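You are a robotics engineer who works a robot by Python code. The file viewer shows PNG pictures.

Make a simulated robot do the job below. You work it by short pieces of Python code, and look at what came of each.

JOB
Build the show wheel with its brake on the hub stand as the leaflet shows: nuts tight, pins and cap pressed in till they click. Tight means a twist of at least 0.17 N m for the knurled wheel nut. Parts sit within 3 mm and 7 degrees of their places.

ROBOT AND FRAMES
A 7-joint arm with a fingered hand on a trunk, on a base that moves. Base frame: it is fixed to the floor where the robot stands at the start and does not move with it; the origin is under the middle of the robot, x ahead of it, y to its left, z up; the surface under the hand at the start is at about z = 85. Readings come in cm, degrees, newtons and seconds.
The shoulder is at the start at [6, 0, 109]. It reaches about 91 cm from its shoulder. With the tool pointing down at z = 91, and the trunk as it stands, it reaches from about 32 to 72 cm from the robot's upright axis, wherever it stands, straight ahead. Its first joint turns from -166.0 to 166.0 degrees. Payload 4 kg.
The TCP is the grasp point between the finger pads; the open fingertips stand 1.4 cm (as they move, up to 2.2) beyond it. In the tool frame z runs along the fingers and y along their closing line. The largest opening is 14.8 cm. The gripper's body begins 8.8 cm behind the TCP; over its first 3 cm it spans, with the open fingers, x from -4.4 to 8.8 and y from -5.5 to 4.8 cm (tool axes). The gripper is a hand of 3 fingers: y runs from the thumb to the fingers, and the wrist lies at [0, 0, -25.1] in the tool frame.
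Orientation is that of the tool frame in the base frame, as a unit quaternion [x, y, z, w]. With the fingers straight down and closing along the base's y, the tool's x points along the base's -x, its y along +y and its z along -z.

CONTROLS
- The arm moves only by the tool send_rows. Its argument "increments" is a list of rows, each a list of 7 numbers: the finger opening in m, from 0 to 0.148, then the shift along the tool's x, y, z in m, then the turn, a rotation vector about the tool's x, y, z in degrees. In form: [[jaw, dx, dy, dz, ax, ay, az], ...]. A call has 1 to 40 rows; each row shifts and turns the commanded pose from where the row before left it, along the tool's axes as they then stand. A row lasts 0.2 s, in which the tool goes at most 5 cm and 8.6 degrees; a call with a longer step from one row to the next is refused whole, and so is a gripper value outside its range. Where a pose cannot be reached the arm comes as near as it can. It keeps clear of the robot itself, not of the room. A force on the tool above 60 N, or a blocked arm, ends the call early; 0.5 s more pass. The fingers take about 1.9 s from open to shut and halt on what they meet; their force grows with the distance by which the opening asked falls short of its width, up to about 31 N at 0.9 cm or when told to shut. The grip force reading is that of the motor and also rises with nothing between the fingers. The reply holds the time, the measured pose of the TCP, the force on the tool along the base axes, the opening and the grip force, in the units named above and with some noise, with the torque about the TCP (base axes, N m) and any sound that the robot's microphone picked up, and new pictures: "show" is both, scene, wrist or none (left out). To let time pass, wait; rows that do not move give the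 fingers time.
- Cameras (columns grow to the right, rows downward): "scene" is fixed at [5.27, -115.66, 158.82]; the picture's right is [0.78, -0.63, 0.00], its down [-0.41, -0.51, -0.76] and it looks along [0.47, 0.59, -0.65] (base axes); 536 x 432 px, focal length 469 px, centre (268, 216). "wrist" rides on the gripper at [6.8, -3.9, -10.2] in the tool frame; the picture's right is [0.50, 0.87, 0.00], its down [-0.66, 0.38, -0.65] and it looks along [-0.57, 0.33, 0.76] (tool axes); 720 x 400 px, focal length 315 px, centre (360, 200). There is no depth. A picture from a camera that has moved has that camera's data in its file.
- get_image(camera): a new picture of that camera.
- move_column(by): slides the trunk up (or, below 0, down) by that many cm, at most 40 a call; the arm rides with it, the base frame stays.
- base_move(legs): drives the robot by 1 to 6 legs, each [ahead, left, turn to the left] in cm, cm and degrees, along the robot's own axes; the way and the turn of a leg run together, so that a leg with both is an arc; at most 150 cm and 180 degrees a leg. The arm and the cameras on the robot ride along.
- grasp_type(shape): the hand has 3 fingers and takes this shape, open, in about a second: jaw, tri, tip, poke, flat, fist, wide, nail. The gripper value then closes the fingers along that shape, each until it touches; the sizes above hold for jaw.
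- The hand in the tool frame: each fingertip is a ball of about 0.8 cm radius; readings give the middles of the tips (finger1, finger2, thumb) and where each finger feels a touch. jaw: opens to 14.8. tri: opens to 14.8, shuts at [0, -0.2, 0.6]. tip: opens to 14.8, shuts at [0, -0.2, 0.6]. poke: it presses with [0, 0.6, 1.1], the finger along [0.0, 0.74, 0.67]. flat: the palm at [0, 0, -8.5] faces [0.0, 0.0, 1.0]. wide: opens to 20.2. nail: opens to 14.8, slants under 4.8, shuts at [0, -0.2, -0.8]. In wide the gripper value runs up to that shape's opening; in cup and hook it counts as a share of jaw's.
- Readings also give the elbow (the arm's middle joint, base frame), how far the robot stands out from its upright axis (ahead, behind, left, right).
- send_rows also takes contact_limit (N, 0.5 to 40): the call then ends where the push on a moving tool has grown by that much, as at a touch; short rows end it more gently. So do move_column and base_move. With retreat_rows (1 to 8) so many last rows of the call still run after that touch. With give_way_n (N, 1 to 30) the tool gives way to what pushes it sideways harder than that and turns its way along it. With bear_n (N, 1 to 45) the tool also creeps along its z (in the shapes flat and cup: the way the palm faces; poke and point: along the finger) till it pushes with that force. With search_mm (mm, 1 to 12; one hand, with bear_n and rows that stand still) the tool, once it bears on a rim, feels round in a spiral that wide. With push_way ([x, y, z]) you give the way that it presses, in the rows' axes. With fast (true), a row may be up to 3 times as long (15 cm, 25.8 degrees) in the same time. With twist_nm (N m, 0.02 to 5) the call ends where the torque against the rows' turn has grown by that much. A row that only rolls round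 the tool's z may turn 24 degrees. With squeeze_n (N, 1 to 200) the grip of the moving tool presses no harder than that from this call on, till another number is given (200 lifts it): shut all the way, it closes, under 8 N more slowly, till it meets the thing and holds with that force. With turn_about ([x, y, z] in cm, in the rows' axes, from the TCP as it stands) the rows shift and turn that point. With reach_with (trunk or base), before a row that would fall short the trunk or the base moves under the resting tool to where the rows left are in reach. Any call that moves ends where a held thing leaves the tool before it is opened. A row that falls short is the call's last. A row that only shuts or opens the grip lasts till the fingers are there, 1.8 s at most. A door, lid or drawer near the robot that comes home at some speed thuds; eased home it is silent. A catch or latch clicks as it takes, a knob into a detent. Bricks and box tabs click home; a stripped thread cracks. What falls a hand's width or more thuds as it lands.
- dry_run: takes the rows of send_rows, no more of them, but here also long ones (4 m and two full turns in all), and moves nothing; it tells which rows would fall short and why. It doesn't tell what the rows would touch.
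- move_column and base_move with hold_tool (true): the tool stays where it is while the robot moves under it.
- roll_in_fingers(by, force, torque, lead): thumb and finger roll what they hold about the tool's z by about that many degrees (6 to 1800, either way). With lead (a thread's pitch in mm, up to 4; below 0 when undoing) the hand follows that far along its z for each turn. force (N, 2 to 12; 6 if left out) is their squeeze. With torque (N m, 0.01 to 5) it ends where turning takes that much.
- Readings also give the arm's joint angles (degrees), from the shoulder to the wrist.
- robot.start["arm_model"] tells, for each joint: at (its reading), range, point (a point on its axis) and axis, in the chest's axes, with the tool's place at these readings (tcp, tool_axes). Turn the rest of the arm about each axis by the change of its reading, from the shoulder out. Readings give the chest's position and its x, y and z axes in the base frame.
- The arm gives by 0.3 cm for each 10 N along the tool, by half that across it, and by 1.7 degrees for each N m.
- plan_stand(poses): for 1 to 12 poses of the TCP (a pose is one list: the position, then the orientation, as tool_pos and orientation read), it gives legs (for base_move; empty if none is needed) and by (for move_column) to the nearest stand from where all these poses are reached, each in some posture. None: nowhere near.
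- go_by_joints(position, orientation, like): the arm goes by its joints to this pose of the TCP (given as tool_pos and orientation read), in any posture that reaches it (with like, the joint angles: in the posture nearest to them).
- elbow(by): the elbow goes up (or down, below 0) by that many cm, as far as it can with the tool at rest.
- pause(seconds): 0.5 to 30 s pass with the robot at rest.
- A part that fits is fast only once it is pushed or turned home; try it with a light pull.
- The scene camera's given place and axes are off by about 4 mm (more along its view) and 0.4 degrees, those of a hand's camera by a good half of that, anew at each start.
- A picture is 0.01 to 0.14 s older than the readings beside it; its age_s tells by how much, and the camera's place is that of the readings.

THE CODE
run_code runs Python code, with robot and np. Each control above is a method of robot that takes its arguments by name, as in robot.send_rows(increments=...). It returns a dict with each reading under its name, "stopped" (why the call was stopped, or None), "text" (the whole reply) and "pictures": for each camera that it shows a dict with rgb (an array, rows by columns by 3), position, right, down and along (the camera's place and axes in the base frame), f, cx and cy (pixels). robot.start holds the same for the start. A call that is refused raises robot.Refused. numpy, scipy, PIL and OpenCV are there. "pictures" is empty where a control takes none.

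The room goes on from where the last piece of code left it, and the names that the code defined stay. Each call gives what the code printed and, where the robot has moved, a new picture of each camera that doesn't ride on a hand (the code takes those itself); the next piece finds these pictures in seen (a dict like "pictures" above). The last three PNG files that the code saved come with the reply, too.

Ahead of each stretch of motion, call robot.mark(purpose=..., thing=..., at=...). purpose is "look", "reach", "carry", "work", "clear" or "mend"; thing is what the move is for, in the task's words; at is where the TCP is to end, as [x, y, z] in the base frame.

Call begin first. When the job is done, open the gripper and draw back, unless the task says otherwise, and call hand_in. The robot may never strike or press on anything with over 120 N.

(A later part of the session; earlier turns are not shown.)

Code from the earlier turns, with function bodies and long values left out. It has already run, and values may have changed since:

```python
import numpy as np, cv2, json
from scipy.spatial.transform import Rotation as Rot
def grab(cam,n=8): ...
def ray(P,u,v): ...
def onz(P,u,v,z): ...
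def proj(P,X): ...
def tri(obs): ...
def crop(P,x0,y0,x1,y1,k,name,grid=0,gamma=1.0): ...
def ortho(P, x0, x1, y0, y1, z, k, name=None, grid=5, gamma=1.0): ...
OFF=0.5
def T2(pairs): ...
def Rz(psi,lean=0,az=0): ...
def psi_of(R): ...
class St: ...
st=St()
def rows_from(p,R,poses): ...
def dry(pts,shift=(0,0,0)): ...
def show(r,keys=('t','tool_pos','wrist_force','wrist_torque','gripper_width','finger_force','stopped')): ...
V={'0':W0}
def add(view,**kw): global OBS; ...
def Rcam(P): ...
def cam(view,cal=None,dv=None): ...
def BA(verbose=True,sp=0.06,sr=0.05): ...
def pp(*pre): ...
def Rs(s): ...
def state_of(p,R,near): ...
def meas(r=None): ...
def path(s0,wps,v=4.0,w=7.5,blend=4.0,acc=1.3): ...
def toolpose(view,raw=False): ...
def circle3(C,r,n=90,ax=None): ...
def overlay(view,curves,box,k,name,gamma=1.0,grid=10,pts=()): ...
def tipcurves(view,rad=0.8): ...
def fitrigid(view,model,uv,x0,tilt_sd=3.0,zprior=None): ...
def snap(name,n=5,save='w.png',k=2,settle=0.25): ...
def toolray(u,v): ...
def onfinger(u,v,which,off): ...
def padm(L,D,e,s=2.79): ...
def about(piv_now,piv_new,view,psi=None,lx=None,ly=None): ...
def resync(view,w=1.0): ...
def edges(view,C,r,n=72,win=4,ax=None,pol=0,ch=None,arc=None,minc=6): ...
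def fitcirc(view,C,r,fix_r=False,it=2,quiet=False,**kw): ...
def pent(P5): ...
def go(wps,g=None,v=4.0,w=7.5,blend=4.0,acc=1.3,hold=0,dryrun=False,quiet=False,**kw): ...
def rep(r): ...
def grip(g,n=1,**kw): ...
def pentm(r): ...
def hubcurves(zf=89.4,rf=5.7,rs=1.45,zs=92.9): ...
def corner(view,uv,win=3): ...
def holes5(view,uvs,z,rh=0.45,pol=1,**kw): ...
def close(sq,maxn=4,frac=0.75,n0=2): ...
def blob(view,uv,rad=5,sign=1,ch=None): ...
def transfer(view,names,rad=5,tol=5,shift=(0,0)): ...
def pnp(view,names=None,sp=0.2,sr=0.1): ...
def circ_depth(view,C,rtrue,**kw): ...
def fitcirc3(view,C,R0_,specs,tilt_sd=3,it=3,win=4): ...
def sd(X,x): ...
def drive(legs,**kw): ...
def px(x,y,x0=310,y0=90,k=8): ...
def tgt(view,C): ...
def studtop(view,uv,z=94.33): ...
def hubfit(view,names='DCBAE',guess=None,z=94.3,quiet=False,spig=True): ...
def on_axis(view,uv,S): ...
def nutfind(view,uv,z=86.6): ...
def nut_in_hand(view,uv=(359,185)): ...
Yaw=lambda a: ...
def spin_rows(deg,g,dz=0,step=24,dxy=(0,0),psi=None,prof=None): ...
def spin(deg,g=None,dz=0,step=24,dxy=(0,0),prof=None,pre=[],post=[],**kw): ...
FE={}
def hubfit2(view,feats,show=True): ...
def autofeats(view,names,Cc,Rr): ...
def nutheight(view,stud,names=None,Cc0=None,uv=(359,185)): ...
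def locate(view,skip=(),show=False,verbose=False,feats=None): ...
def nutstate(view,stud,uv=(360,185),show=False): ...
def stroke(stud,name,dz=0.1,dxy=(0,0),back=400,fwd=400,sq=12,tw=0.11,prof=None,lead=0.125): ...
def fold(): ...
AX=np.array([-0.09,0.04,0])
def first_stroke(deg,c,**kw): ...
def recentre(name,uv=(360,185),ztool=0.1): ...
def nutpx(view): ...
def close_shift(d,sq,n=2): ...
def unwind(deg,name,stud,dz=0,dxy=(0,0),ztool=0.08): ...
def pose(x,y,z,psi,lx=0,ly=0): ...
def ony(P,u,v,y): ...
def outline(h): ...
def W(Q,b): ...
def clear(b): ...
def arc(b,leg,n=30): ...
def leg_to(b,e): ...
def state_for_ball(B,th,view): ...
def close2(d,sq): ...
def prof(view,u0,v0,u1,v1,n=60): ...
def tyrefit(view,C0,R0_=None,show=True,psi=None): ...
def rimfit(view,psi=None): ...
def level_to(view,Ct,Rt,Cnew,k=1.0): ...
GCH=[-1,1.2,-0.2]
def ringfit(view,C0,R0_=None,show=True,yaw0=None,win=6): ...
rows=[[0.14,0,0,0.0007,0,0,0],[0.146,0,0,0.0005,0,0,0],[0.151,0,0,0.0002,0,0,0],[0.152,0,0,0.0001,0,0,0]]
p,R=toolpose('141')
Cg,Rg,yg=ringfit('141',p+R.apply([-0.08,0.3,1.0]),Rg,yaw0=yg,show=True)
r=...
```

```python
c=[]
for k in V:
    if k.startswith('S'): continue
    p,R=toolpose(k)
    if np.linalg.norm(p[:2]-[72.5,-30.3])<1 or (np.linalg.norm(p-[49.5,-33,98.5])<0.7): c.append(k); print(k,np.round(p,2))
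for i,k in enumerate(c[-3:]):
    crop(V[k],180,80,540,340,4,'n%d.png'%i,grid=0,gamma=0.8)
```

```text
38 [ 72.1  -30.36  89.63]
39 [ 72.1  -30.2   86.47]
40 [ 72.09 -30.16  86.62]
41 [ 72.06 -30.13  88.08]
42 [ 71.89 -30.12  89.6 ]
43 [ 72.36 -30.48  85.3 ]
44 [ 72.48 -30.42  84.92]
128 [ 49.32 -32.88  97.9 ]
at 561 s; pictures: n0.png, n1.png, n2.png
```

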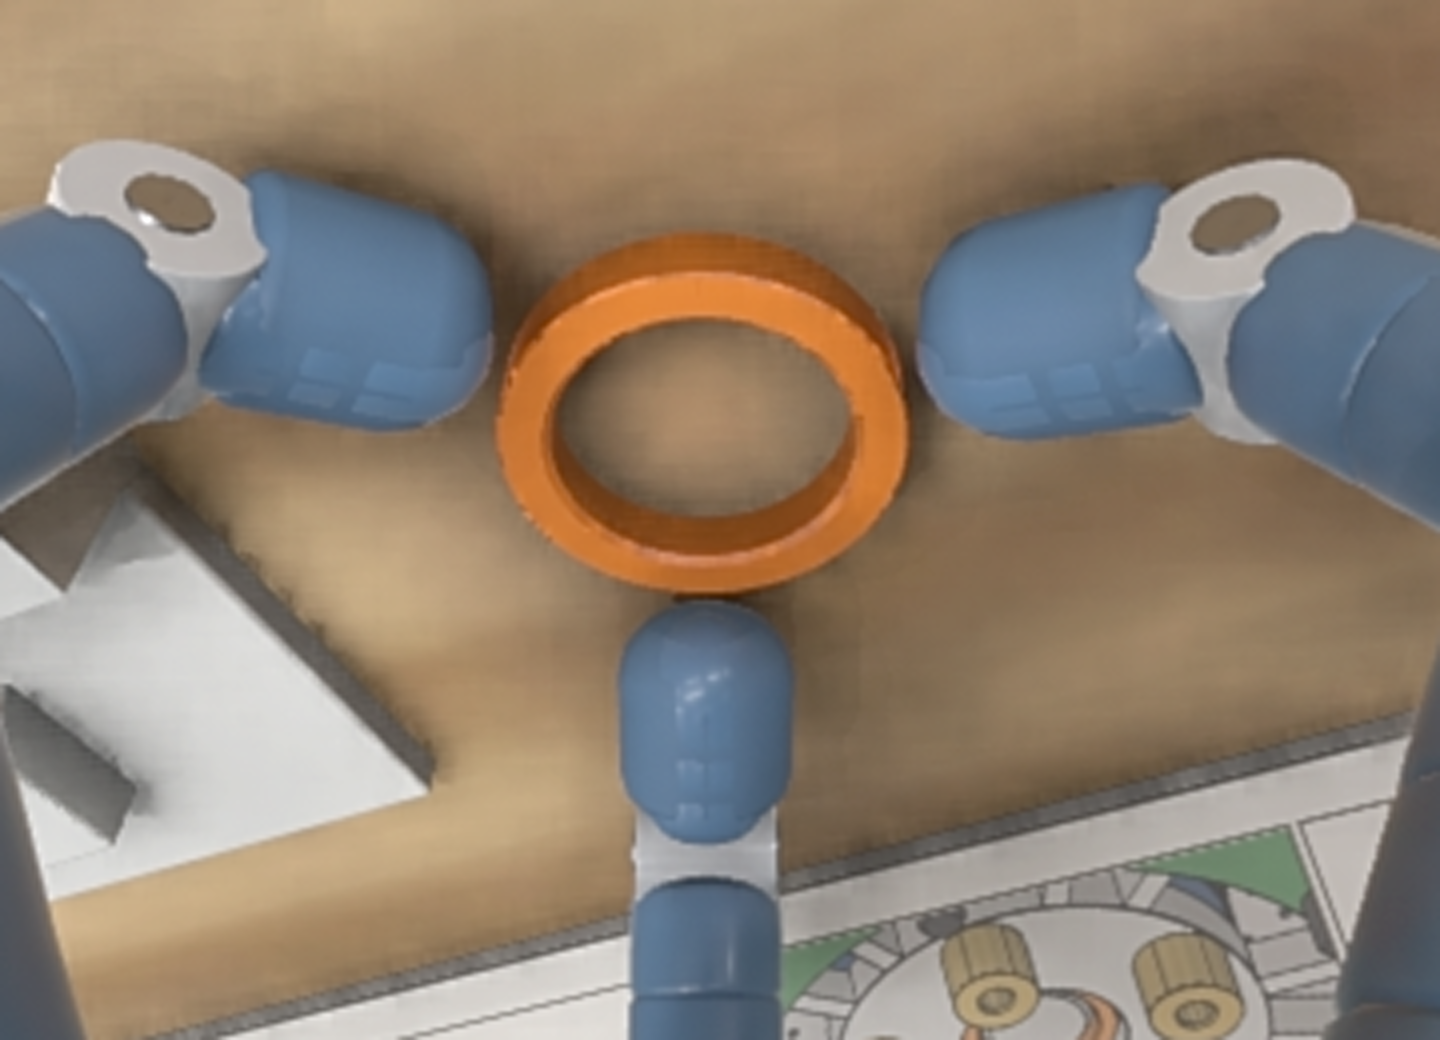

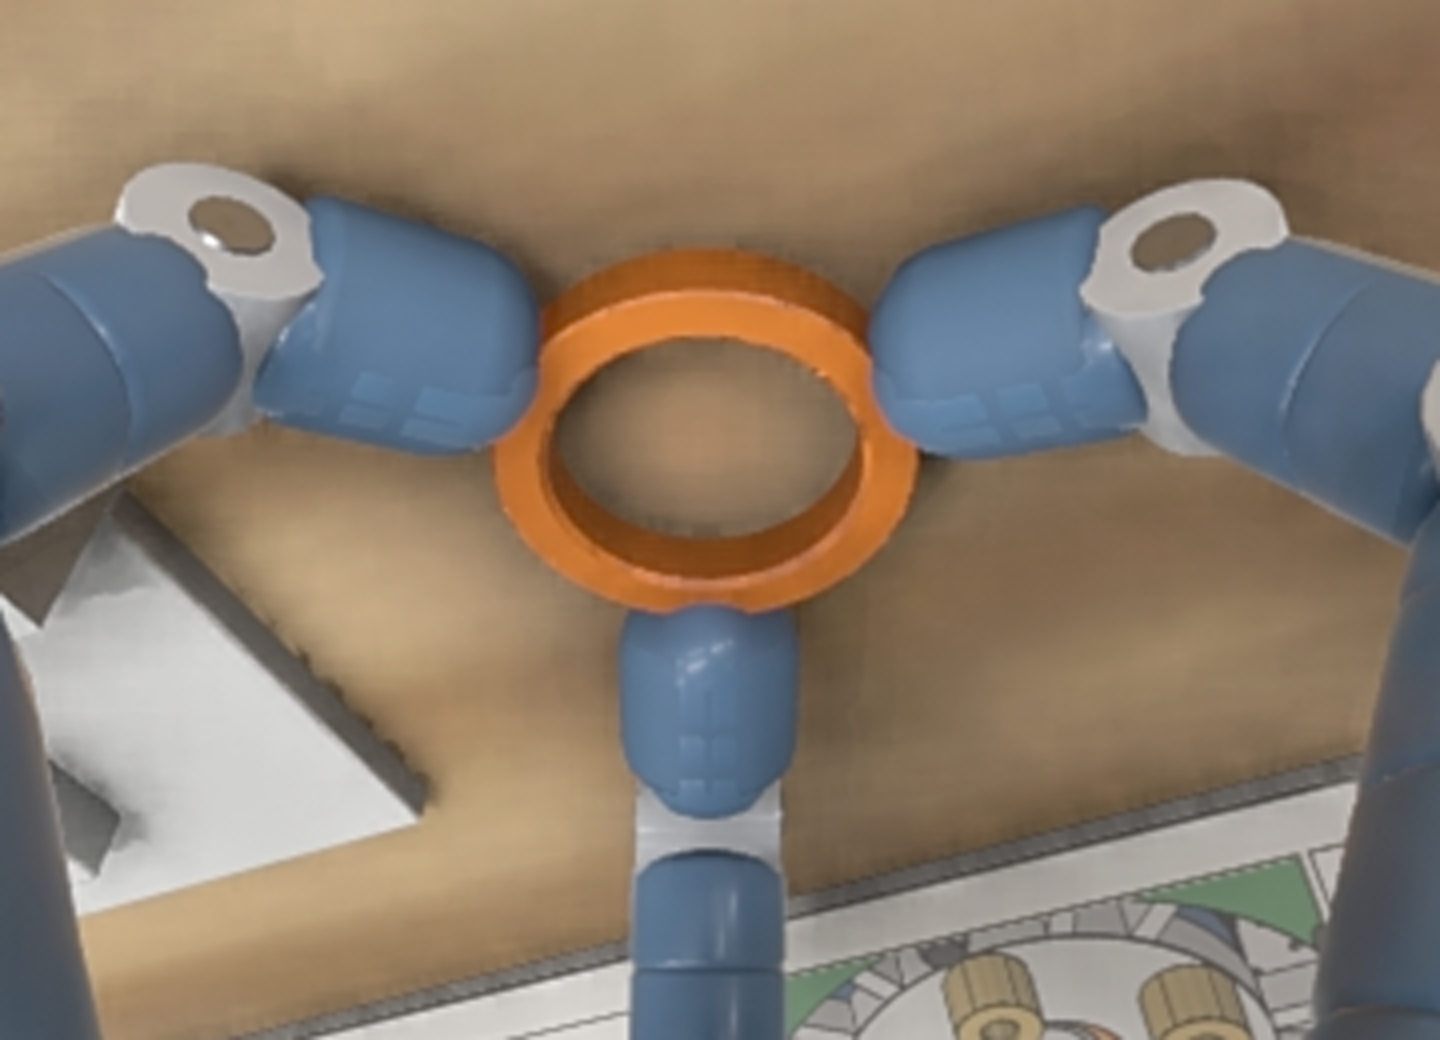

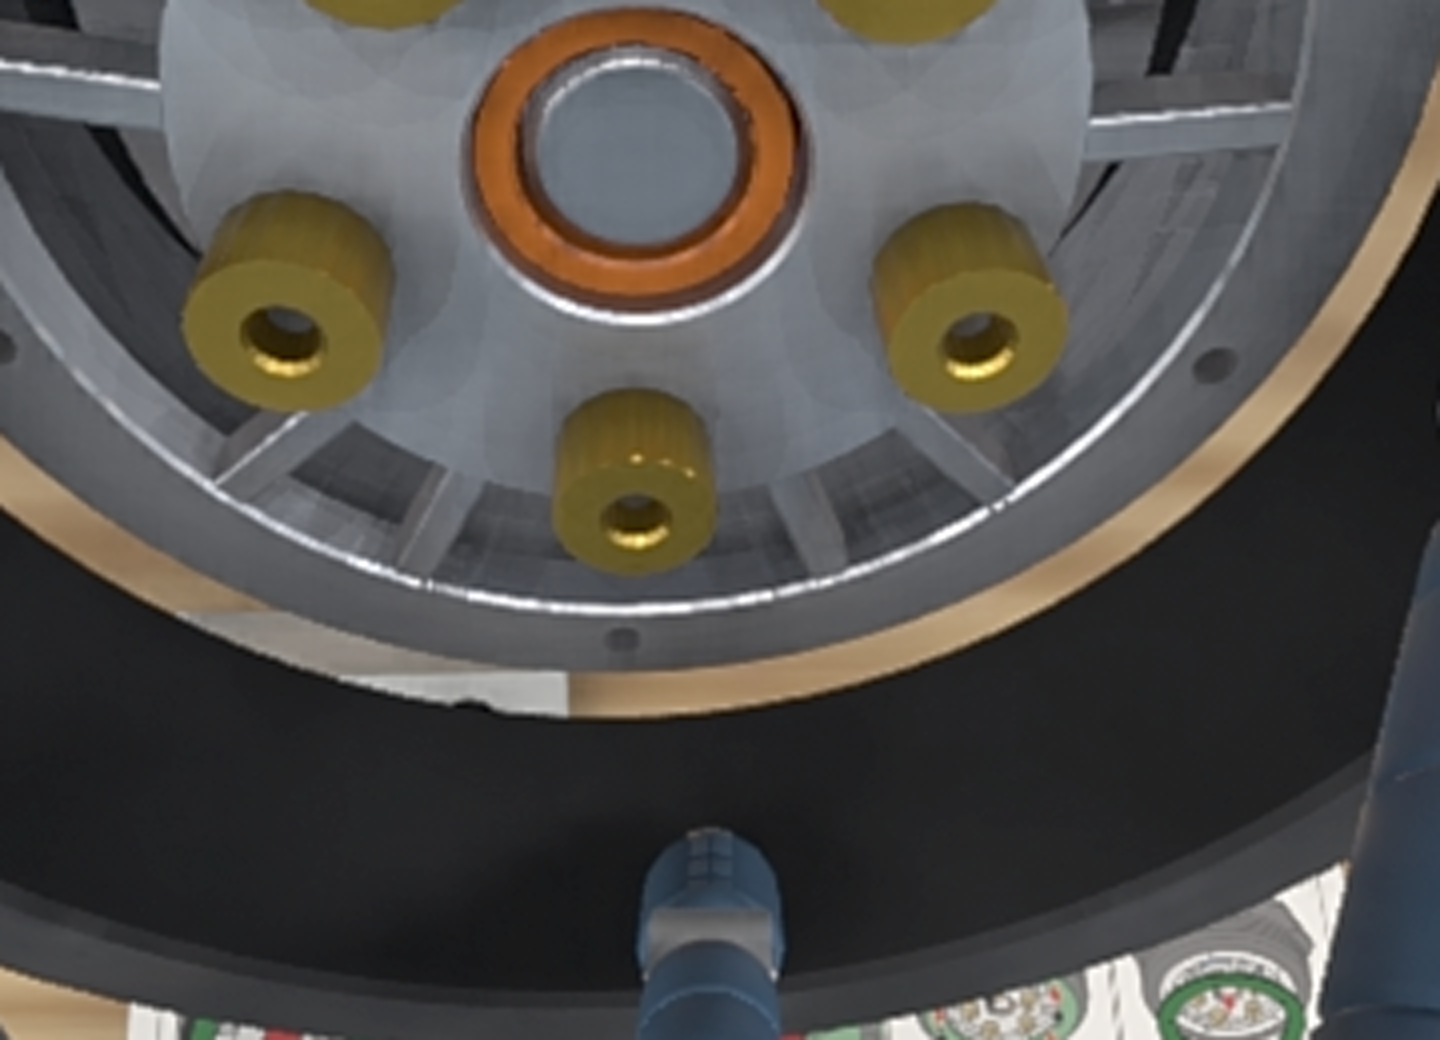

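```python
az=yg+36; psi=az-90
T=Cg[:2]+10.25*np.array([np.cos(np.radians(az)),np.sin(np.radians(az))]); T=T-Rz(psi).apply(AX)[:2]
print(az,T)
wps=[[79.3,-67.5,89.3,-36,0,0],[T[0],T[1],88.8,psi,0,0],[T[0],T[1],86.4,psi,0,0]]
go(wps,g=4.8,dryrun=True)
robot.mark(purpose='mend',thing='green ring',at=[float(T[0]),float(T[1]),86.4])
r=robot.grasp_type(shape='nail'); st.last=r; st.g=14.8; rep(r)
go(wps,g=4.8,v=2.0,w=6,blend=2,acc=0.7,hold=1)
print(st.last['fingertips'])
snap('142')
```

```text
79.3221500600785 [ 80.616 -61.158]
8 every row is in reach
fingertips at the last pose, as now bent (base frame): [[74.2, -55.6, 86.0], [88.5, -58.3, 86.0], [79.0, -69.3, 86.0]]
t 562.1 cmd [ 78.76 -70.02  87.6  -44.92   0.     0.  ] err [ 0.07  0.19 -0.21 -0.   -0.23  0.34] F [-1.0, 0.0, -0.9] T [0.01, -0.02, 0.03] w 14.85 gf 0.1 q [20.7, 76.9, -19.3, 34.3, 20.1, 71.0, -72.1] chest [12.12, -47.11, 115.65]
t 564.6 cmd [ 80.62 -61.16  86.4  -10.68   0.     0.  ] err [-0.09  0.3   0.09  0.01 -0.11  0.01] F [0.3, 0.5, 0.4] T [0.0, 0.02, 0.0] w 4.84 gf 0.1 q [13.4, 73.7, -13.3, 42.0, 14.1, 65.7, -97.3] chest [12.13, -47.11, 115.65]
[[2.75, 1.6, -0.91], [-2.76, 1.61, -0.8], [-0.01, -3.35, -0.74]]
at 565 s; pictures: scene, w.png
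```

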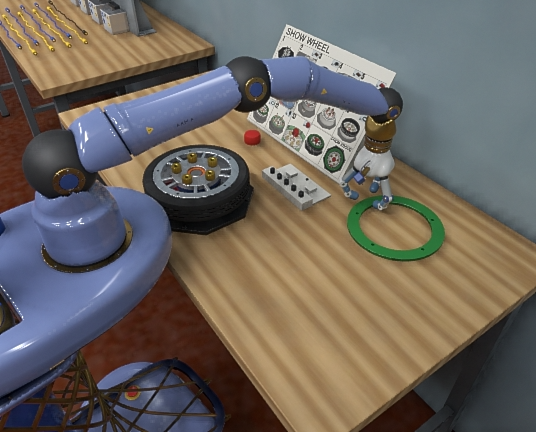

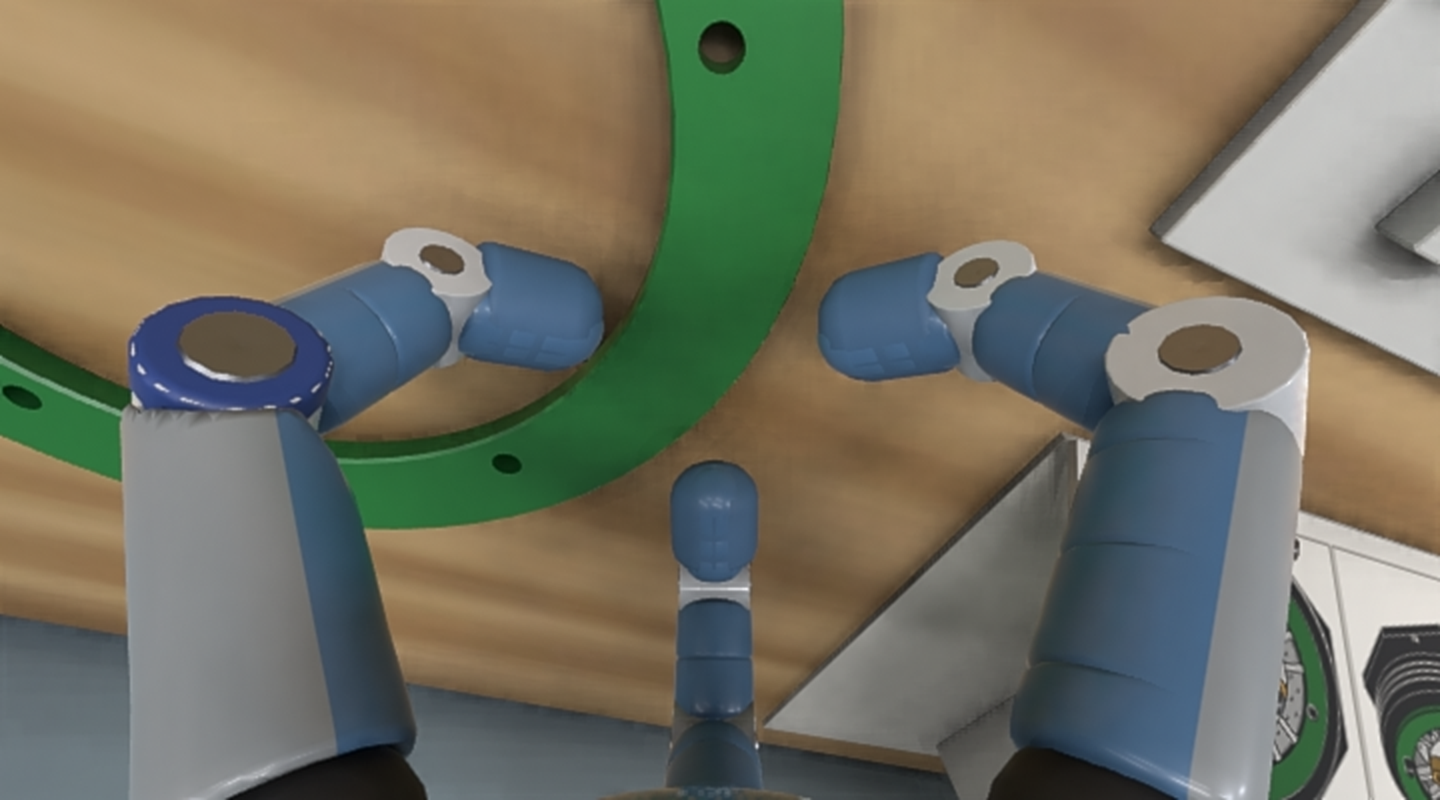

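```python
from scipy.optimize import least_squares
from scipy.ndimage import map_coordinates, gaussian_filter, binary_dilation
import cv2
def edges_on(P,pts3,nrm3,ch,win,pol,minc=12,mask=None):
    """search along the image direction of nrm3 for an edge of polarity pol in channel ch"""
    g=P['f32']@np.array(ch); uv=proj(P,pts3); d=proj(P,pts3+0.05*nrm3)-uv
    tang=np.cross(nrm3,[0,0,1.]); t=proj(P,pts3+0.05*tang)-uv; t/=np.linalg.norm(t,axis=1)[:,None]
    n=np.stack([-t[:,1],t[:,0]],1); n*=np.sign((n*d).sum(1))[:,None]
    s=np.arange(-win-2,win+2.01,0.25); out=[];idx=[]
    for i in range(len(uv)):
        if (pts3[i]-P['position'])@P['along']<3: continue
        L=uv[i]+s[:,None]*n[i]
        if L[:,0].min()<2 or L[:,0].max()>717 or L[:,1].min()<2 or L[:,1].max()>397: continue
        if mask is not None and mask[L[:,1].astype(int),L[:,0].astype(int)].any(): continue
        pr=np.mean([map_coordinates(g,[L[:,1]-OFF+k*t[i,1],L[:,0]-OFF+k*t[i,0]],order=1) for k in (-1,0,1)],0)
        gr=pol*np.gradient(gaussian_filter(pr,2.0),0.25); j=np.argmax(gr[8:-8])+8
        if gr[j]<minc/2 or j in (8,len(s)-9): continue
        dj=0.5*(gr[j-1]-gr[j+1])/(gr[j-1]-2*gr[j]+gr[j+1]-1e-9)
        out.append(uv[i]+(s[j]+0.25*dj)*n[i]); idx.append(i)
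    return np.array(out).reshape(-1,2),np.array(idx,int)
def fingermask(view):
    im=cam(view)['f32']; m=np.zeros(im.shape[:2],np.uint8)
    for poly in ([(55,400),(55,150),(130,140),(185,108),(310,120),(310,195),(230,195),(170,225),(215,400)],[(400,125),(520,112),(540,135),(660,140),(660,400),(500,400),(540,215),(400,200)],[(328,215),(386,215),(386,385),(420,400),(290,400),(328,385)]):
        cv2.fillPoly(m,[np.array(poly,np.int32)],1)
    return m.astype(bool)
def ringfit2(view,C,Rr,wins=(6,3,2),show=True,mask='auto',tilt_sd=10,box=(0,0,720,400),k=2,fix=None):
    P=cam(view); mask=fingermask(view) if isinstance(mask,str) else mask; C=np.array(C,float); R0=Rr
    for win in wins:
        obs=[]
        a=np.radians(np.arange(0,360,2.)); e=np.stack([np.cos(a),np.sin(a),0*a],1)
        cl=Rr.inv().apply(P['position']-C)
        uv,i=edges_on(P,C+Rr.apply(11.03*e),Rr.apply(e),GCH,win,-1,mask=mask); obs.append((uv,np.zeros(3),11.03,1.0))
        hid=(e[:,:2]@cl[:2])>8.25
        if hid.any():
            uv,i=edges_on(P,C+Rr.apply(8.27*e[hid]),Rr.apply(e[hid]),GCH,win,1,mask=mask); obs.append((uv,np.zeros(3),8.27,0.3))
        for kk in range(5):
            o=Yaw(72*kk).apply([9.2,0,0]); eh=e[::10]
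            uv,i=edges_on(P,C+Rr.apply(o+0.345*eh),Rr.apply(eh),GCH,min(win,3),1,mask=mask)
            if len(uv)>=10: obs.append((uv,o,0.345,1.0))
        def res(x):
            R1=Rot.from_rotvec(x[3:6],degrees=True)*Rr; C1=C+x[:3]; n=R1.apply([0,0,1]); out=[]
            for uv,o,rad,w in obs:
                if not len(uv): continue
                D=np.array([ray(P,*q) for q in uv]); tt=((C1-P['position'])@n)/(D@n); X=R1.inv().apply(P['position']+D*tt[:,None]-C1)-o
                out.append(w*(np.hypot(X[:,0],X[:,1])-rad-(x[6] if rad<1 else 0))/(0.0012*tt*np.linalg.norm(D,axis=1)))
            return np.r_[np.concatenate(out),(R1*R0.inv()).as_rotvec(degrees=True)[:2]/tilt_sd,x[6]/0.02]
        s=least_squares(res,np.zeros(7),loss='soft_l1'); C=C+s.x[:3]; Rr=Rot.from_rotvec(s.x[3:6],degrees=True)*Rr
    p,R=toolpose(view); n=Rr.apply([0,0,1]); ex=Rr.apply([1,0,0]); sd=np.sqrt(np.diag(np.linalg.inv(s.jac.T@s.jac)))
    print('ring',np.round(C,3),'yaw %.2f'%np.degrees(np.arctan2(ex[1],ex[0])),'lean',np.round(np.degrees(n[:2]),2),'n',[len(o[0]) for o in obs],'mad %.2f'%np.median(np.abs(s.fun)),'in tool',np.round(R.inv().apply(C-p),3),'n tool',np.round(np.degrees(R.inv().apply(n)[:2]),2),'sd',np.round(sd[:6],3))
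    if show:
        t=np.linspace(0,2*np.pi,160); cc=lambda r,dz,o=(0,0,0):C+Rr.apply(np.stack([r*np.cos(t),r*np.sin(t),dz+0*t],1)+o)
        cur=[cc(11.03,0),cc(8.27,0)]+[cc(0.345,0,Yaw(72*kk).apply([9.2,0,0])) for kk in range(5)]
        cur=[c[((c-P['position'])@P['along'])>3] for c in cur]; overlay(view,[c for c in cur if len(c)],box,k,'c.png',grid=0,gamma=0.8)
    return C,Rr
CG,RG=ringfit2('142',Cg,Yaw(yg),wins=(10,5,3,2))
p,R=toolpose('142'); ax=p+R.apply(AX); print('axis from ring centre',np.hypot(*(ax-CG)[:2]),np.degrees(np.arctan2(*(ax-CG)[1::-1])))
```

```text
ring [ 78.962 -71.007  85.908] yaw 43.42 lean [ 0.4  -0.02] n [51, 11, 18, 18, 14] mad 0.36 in tool [ -0.375 -10.158   0.671] n tool [-0.23  0.15] sd [0.006 0.004 0.016 0.037 0.099 0.038]
axis from ring centre 10.200586426663513 80.79243148502356
at 565 s; pictures: c.png
```

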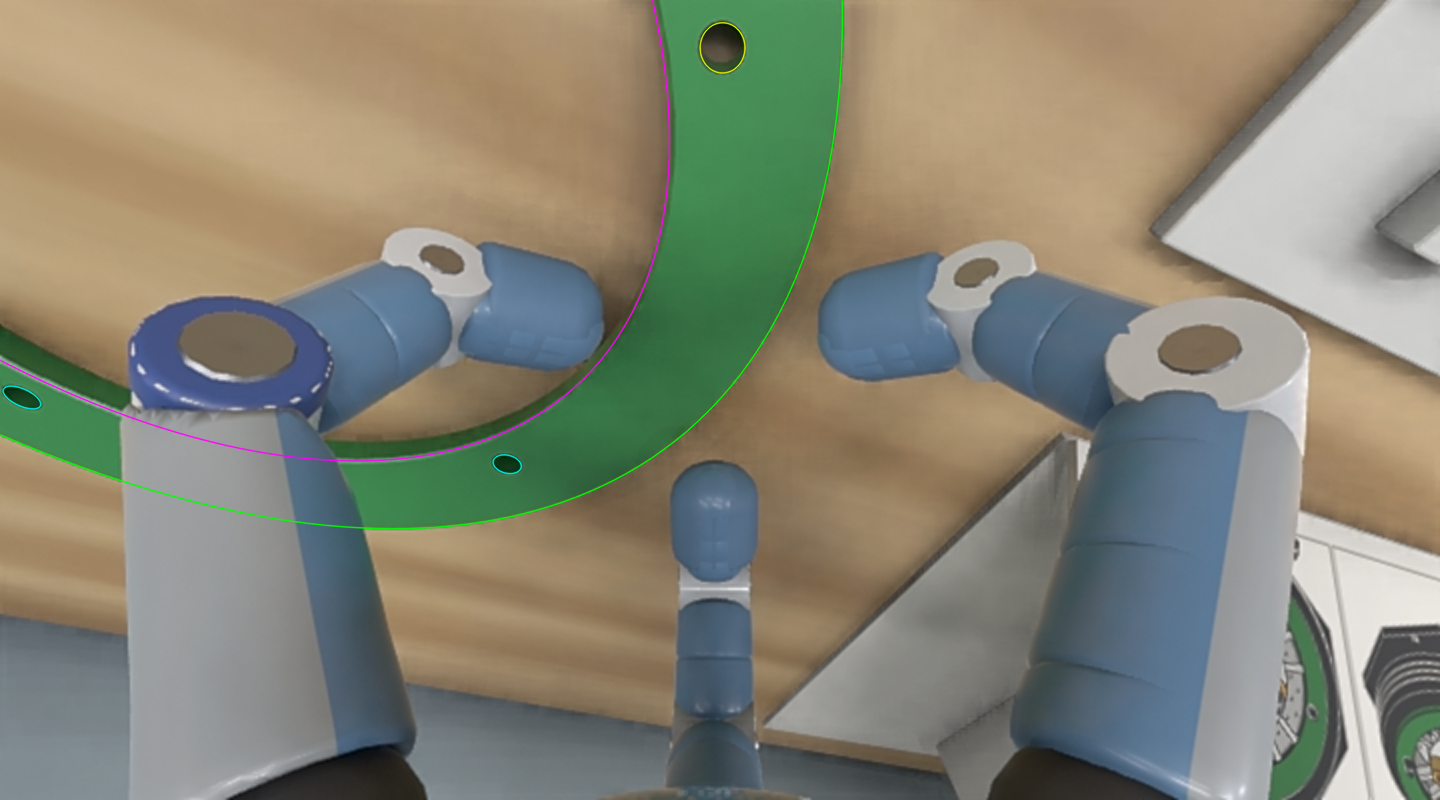

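```python
d=R.apply([-0.28,0.03,0])
robot.mark(purpose='reach',thing='green ring',at=[float(st.s[0]+d[0]),float(st.s[1]+d[1]),84.85])
go([[st.s[0]+d[0],st.s[1]+d[1],85.7,None,None,None],[None,None,84.75,None,None,None]],v=0.4,acc=0.15,blend=0.3,contact_limit=6,hold=2)
print(st.last['fingertips'])
snap('143'); p,R=toolpose('143')
CG,RG=ringfit2('143',CG,RG,wins=(10,5,3,2),show=False)
```

```text
t 566.3 cmd [ 80.9  -61.18  84.75 -10.68   0.     0.  ] err [-0.07  0.07  0.25  0.01 -0.1   0.12] F [-0.41, 0.63, 2.95] T [-0.02, 0.0, 0.01] w 4.87 gf 0.0 q [14.0, 76.7, -13.1, 38.5, 14.0, 66.1, -96.9] chest [12.1, -47.11, 115.65]
    {'touch': [[2.27, 1.47, 0.02], [-2.51, 1.11, 0.01], [-0.21, -2.82, 0.02]]}
[[2.75, 1.58, -0.8], [-2.83, 1.67, -0.77], [-0.02, -3.13, -0.79]]
ring [ 78.878 -70.909  85.813] yaw 43.53 lean [0.6  0.12] n [39, 10, 18, 18] mad 0.45 in tool [ -0.036 -10.048  -0.876] n tool [-0.33  0.27] sd [0.007 0.004 0.019 0.049 0.113 0.049]
at 566 s; pictures: scene, w.png
```

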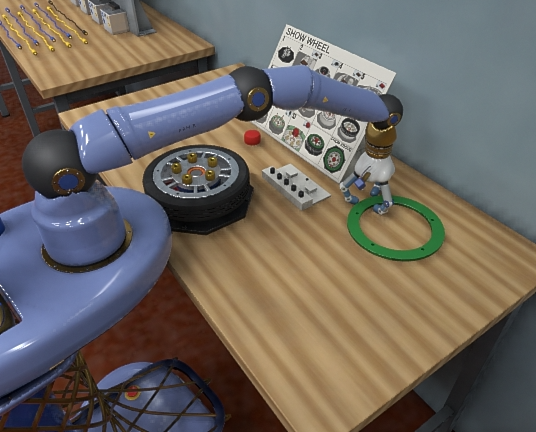

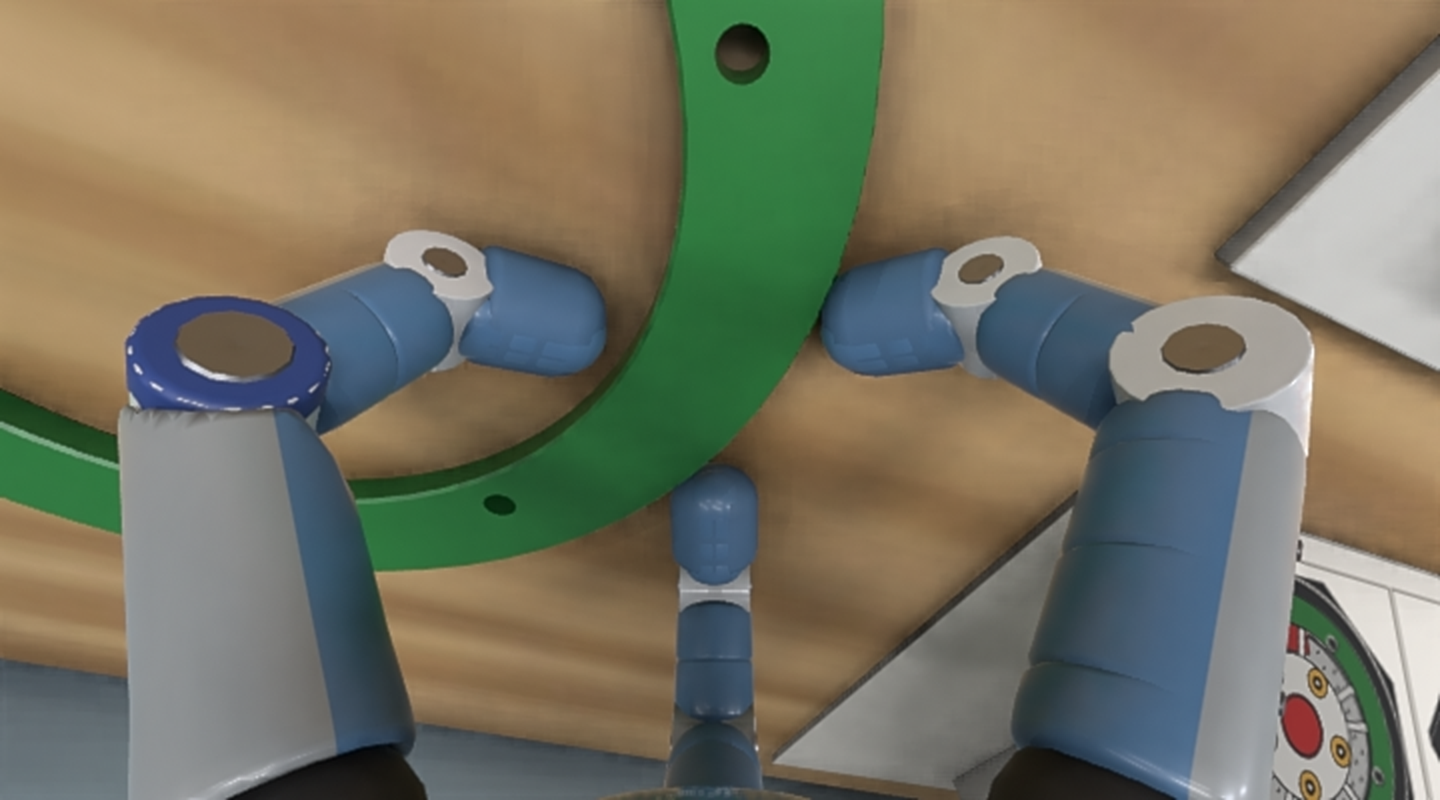

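```python
r=grip(0,n=3,squeeze_n=28,bear_n=4)
snap('144'); p,R=toolpose('144')
CG,RG=ringfit2('144',CG,RG,wins=(12,6,3,2),show=False)
```

```text
t 568.6 cmd [ 80.75 -61.09  84.9  -10.68   0.     0.  ] err [ 0.07  0.15  0.13 -0.11 -0.14 -0.22] F [-0.52, 2.83, 5.49] T [-0.15, -0.01, -0.05] w 2.49 gf 28.1 q [13.8, 76.6, -13.2, 38.6, 13.9, 65.9, -96.7] chest [12.09, -47.07, 115.65]
    {'touch': [[0.57, 0.61, -0.52], [-0.67, 0.55, -0.56], [-0.08, -1.97, -0.29]]}
   tips [[0.92, 1.32, -1.34], [-0.98, 1.26, -1.3], [-0.03, -2.52, -0.86]] r [1.61 1.6  2.52]
ring [ 78.846 -71.242  85.696] yaw 31.87 lean [0.24 0.07] n [38, 12] mad 0.17 in tool [ -0.042 -10.334  -0.764] n tool [ 0.02 -0.07] sd [   0.034    0.017    0.031    5.812    1.993 1333.054]
at 569 s; pictures: scene, w.png
```

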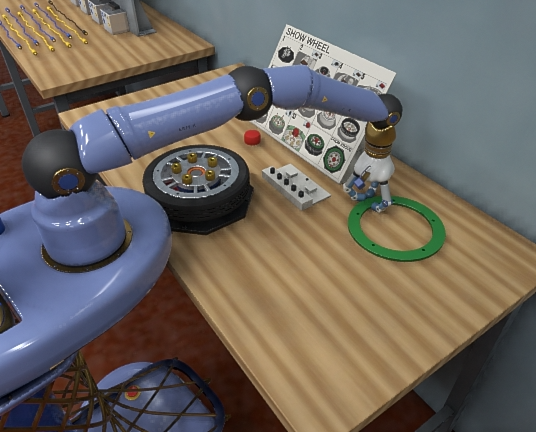

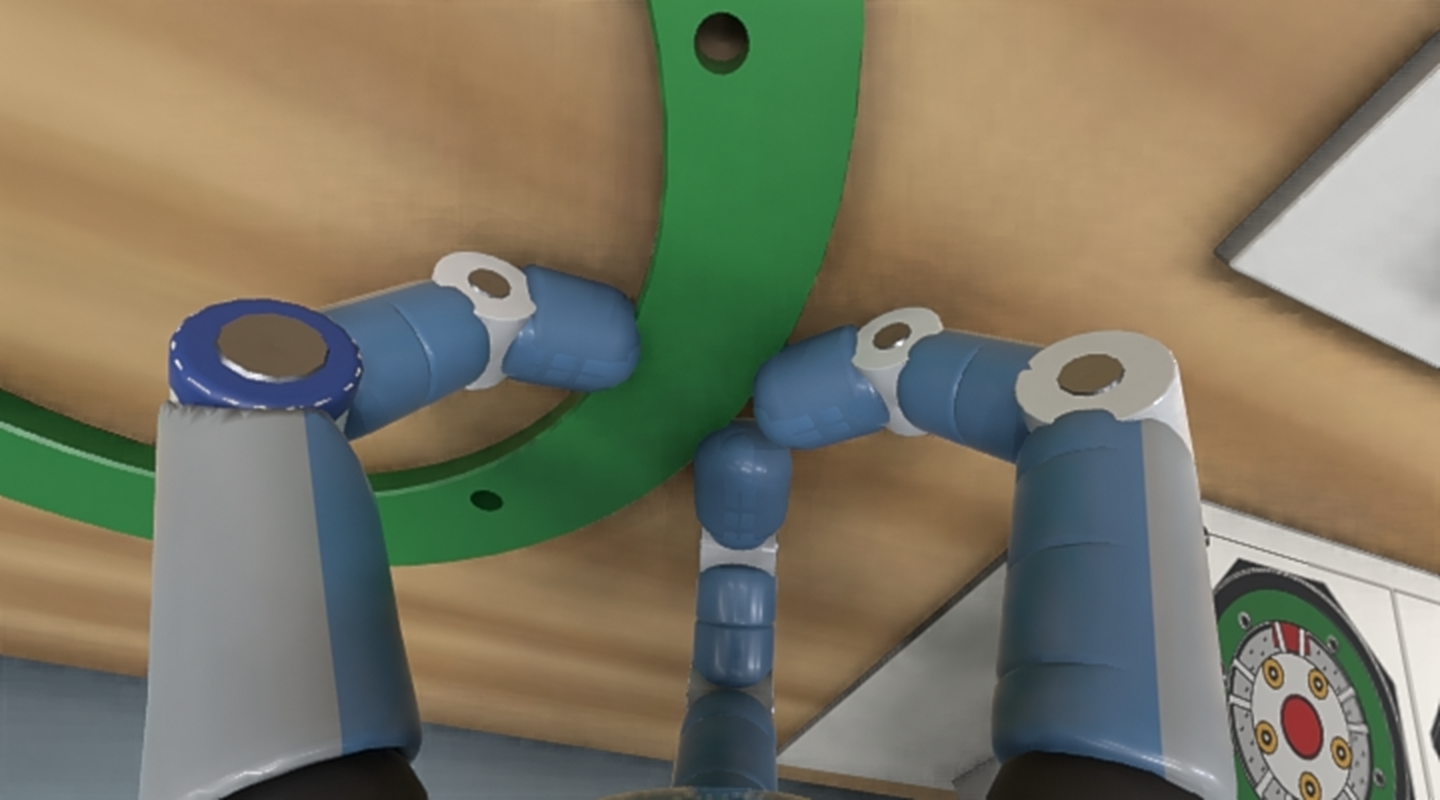

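```python
robot.mark(purpose='carry',thing='green ring',at=[float(st.s[0]),float(st.s[1]),86.1])
go([[None,None,86.1,None,None,None]],v=0.4,acc=0.2,hold=3)
print(st.last['fingertips'])
snap('145'); p,R=toolpose('145')
CG,RG=ringfit2('145',p+R.apply([-0.04,-10.33,-0.4]),Yaw(43.5),wins=(14,8,4,2),show=True)
```

```text
t 570.5 cmd [ 80.75 -61.09  86.1  -10.68   0.     0.  ] err [ 0.08  0.05  0.04 -0.11 -0.22  0.14] F [-0.29, 0.47, -1.98] T [0.07, -0.01, -0.04] w 3.62 gf 28.0 q [14.1, 75.5, -13.0, 38.9, 13.8, 66.8, -97.0] chest [12.14, -47.11, 115.65]
    {'touch': [[0.61, 0.48, -0.49], [-0.67, 0.32, -0.52], [-0.04, -2.16, -0.4]]}
[[0.89, 0.99, -1.2], [-1.03, 0.98, -1.2], [0.03, -2.72, -0.88]]
ring [ 78.913 -71.563  86.41 ] yaw 43.26 lean [-0.05 -2.28] n [41, 14, 18, 10] mad 0.36 in tool [ -0.058 -10.587  -0.329] n tool [-0.1  -2.11] sd [0.008 0.006 0.026 0.058 0.147 0.065]
at 571 s; pictures: scene, w.png, c.png
```

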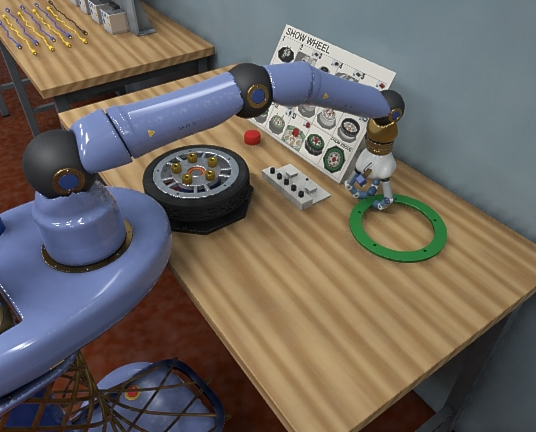

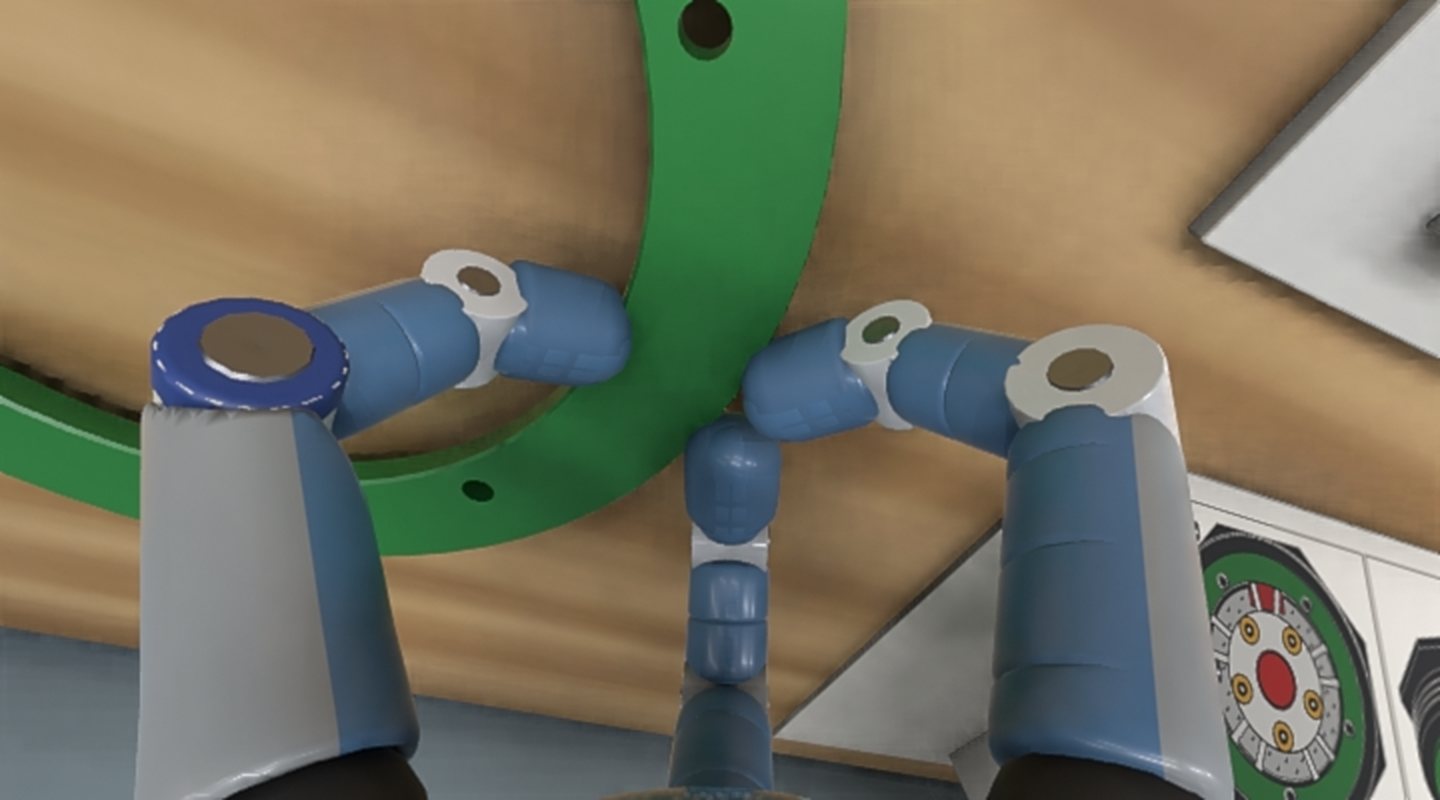

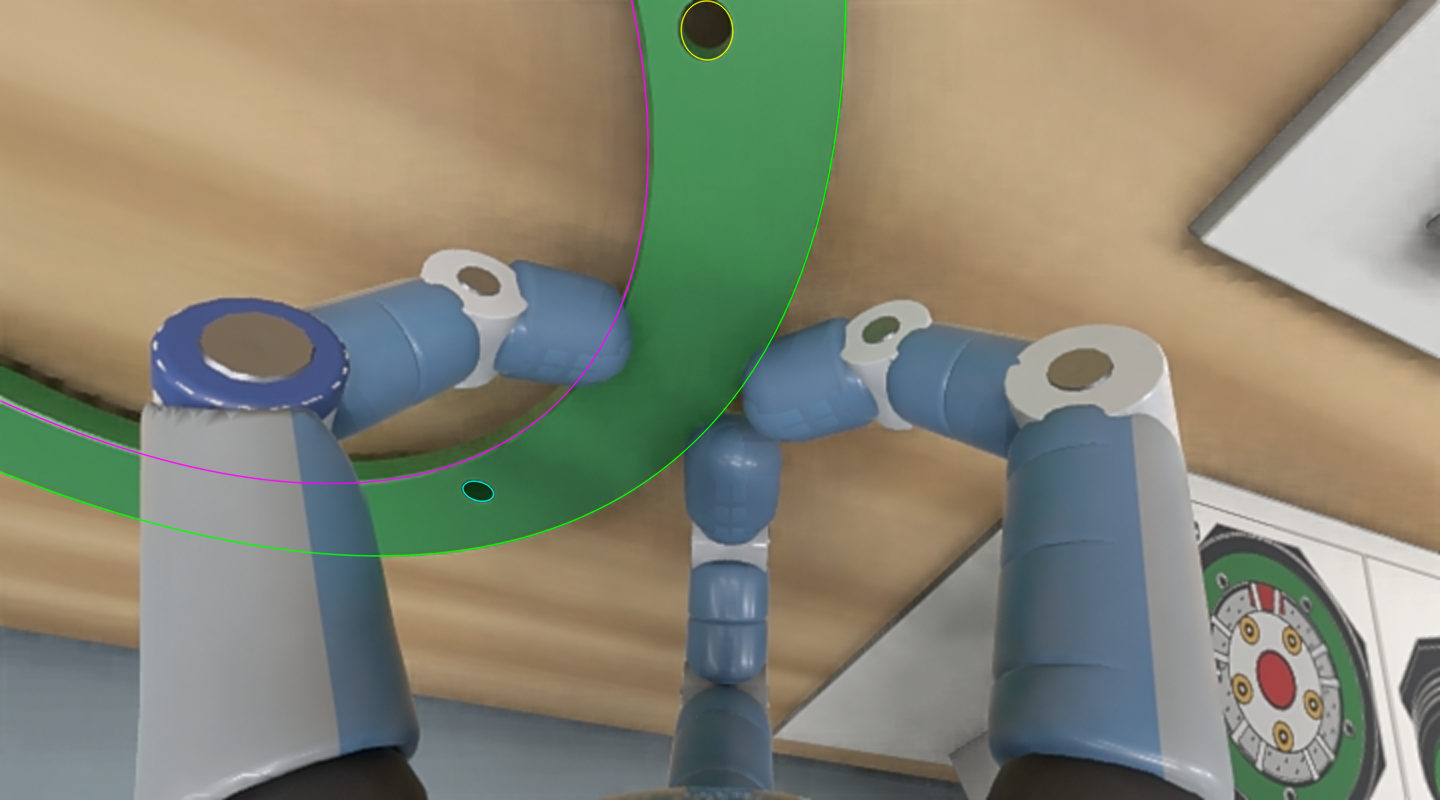

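```python
u=np.array([-0.186,-0.983])
go([[None,None,86.3,None,8*u[0],8*u[1]]],v=1.0,w=2.0,acc=0.4,hold=3)
print(st.last['fingertips'])
snap('146'); p,R=toolpose('146')
CG,RG=ringfit2('146',np.array([CG[0],CG[1],86.55]),RG,wins=(14,8,4,2),show=True)
```

```text
t 572.6 cmd [ 80.75 -61.09  86.3  -10.68  -1.49  -7.86] err [ 0.09 -0.04 -0.08 -0.02 -0.15  0.18] F [0.3, -0.57, -1.72] T [-0.01, 0.01, -0.01] w 3.63 gf 28.6 q [9.5, 75.6, -17.3, 39.6, 9.7, 66.2, -92.0] chest [12.13, -47.12, 115.65]
    {'touch': [[0.65, 0.16, -0.42], [-0.73, 0.24, -0.53], [0.05, -2.23, 0.03]]}
[[0.97, 0.83, -1.17], [-1.0, 0.86, -1.17], [-0.09, -2.68, -0.77]]
ring [ 78.828 -71.699  86.481] yaw 43.35 lean [-0.08 -2.75] n [48, 11, 18, 11, 18] mad 0.48 in tool [ -0.089 -10.582   1.245] n tool [ -0.27 -10.5 ] sd [0.008 0.004 0.019 0.039 0.117 0.043]
at 573 s; pictures: scene, w.png, c.png
```

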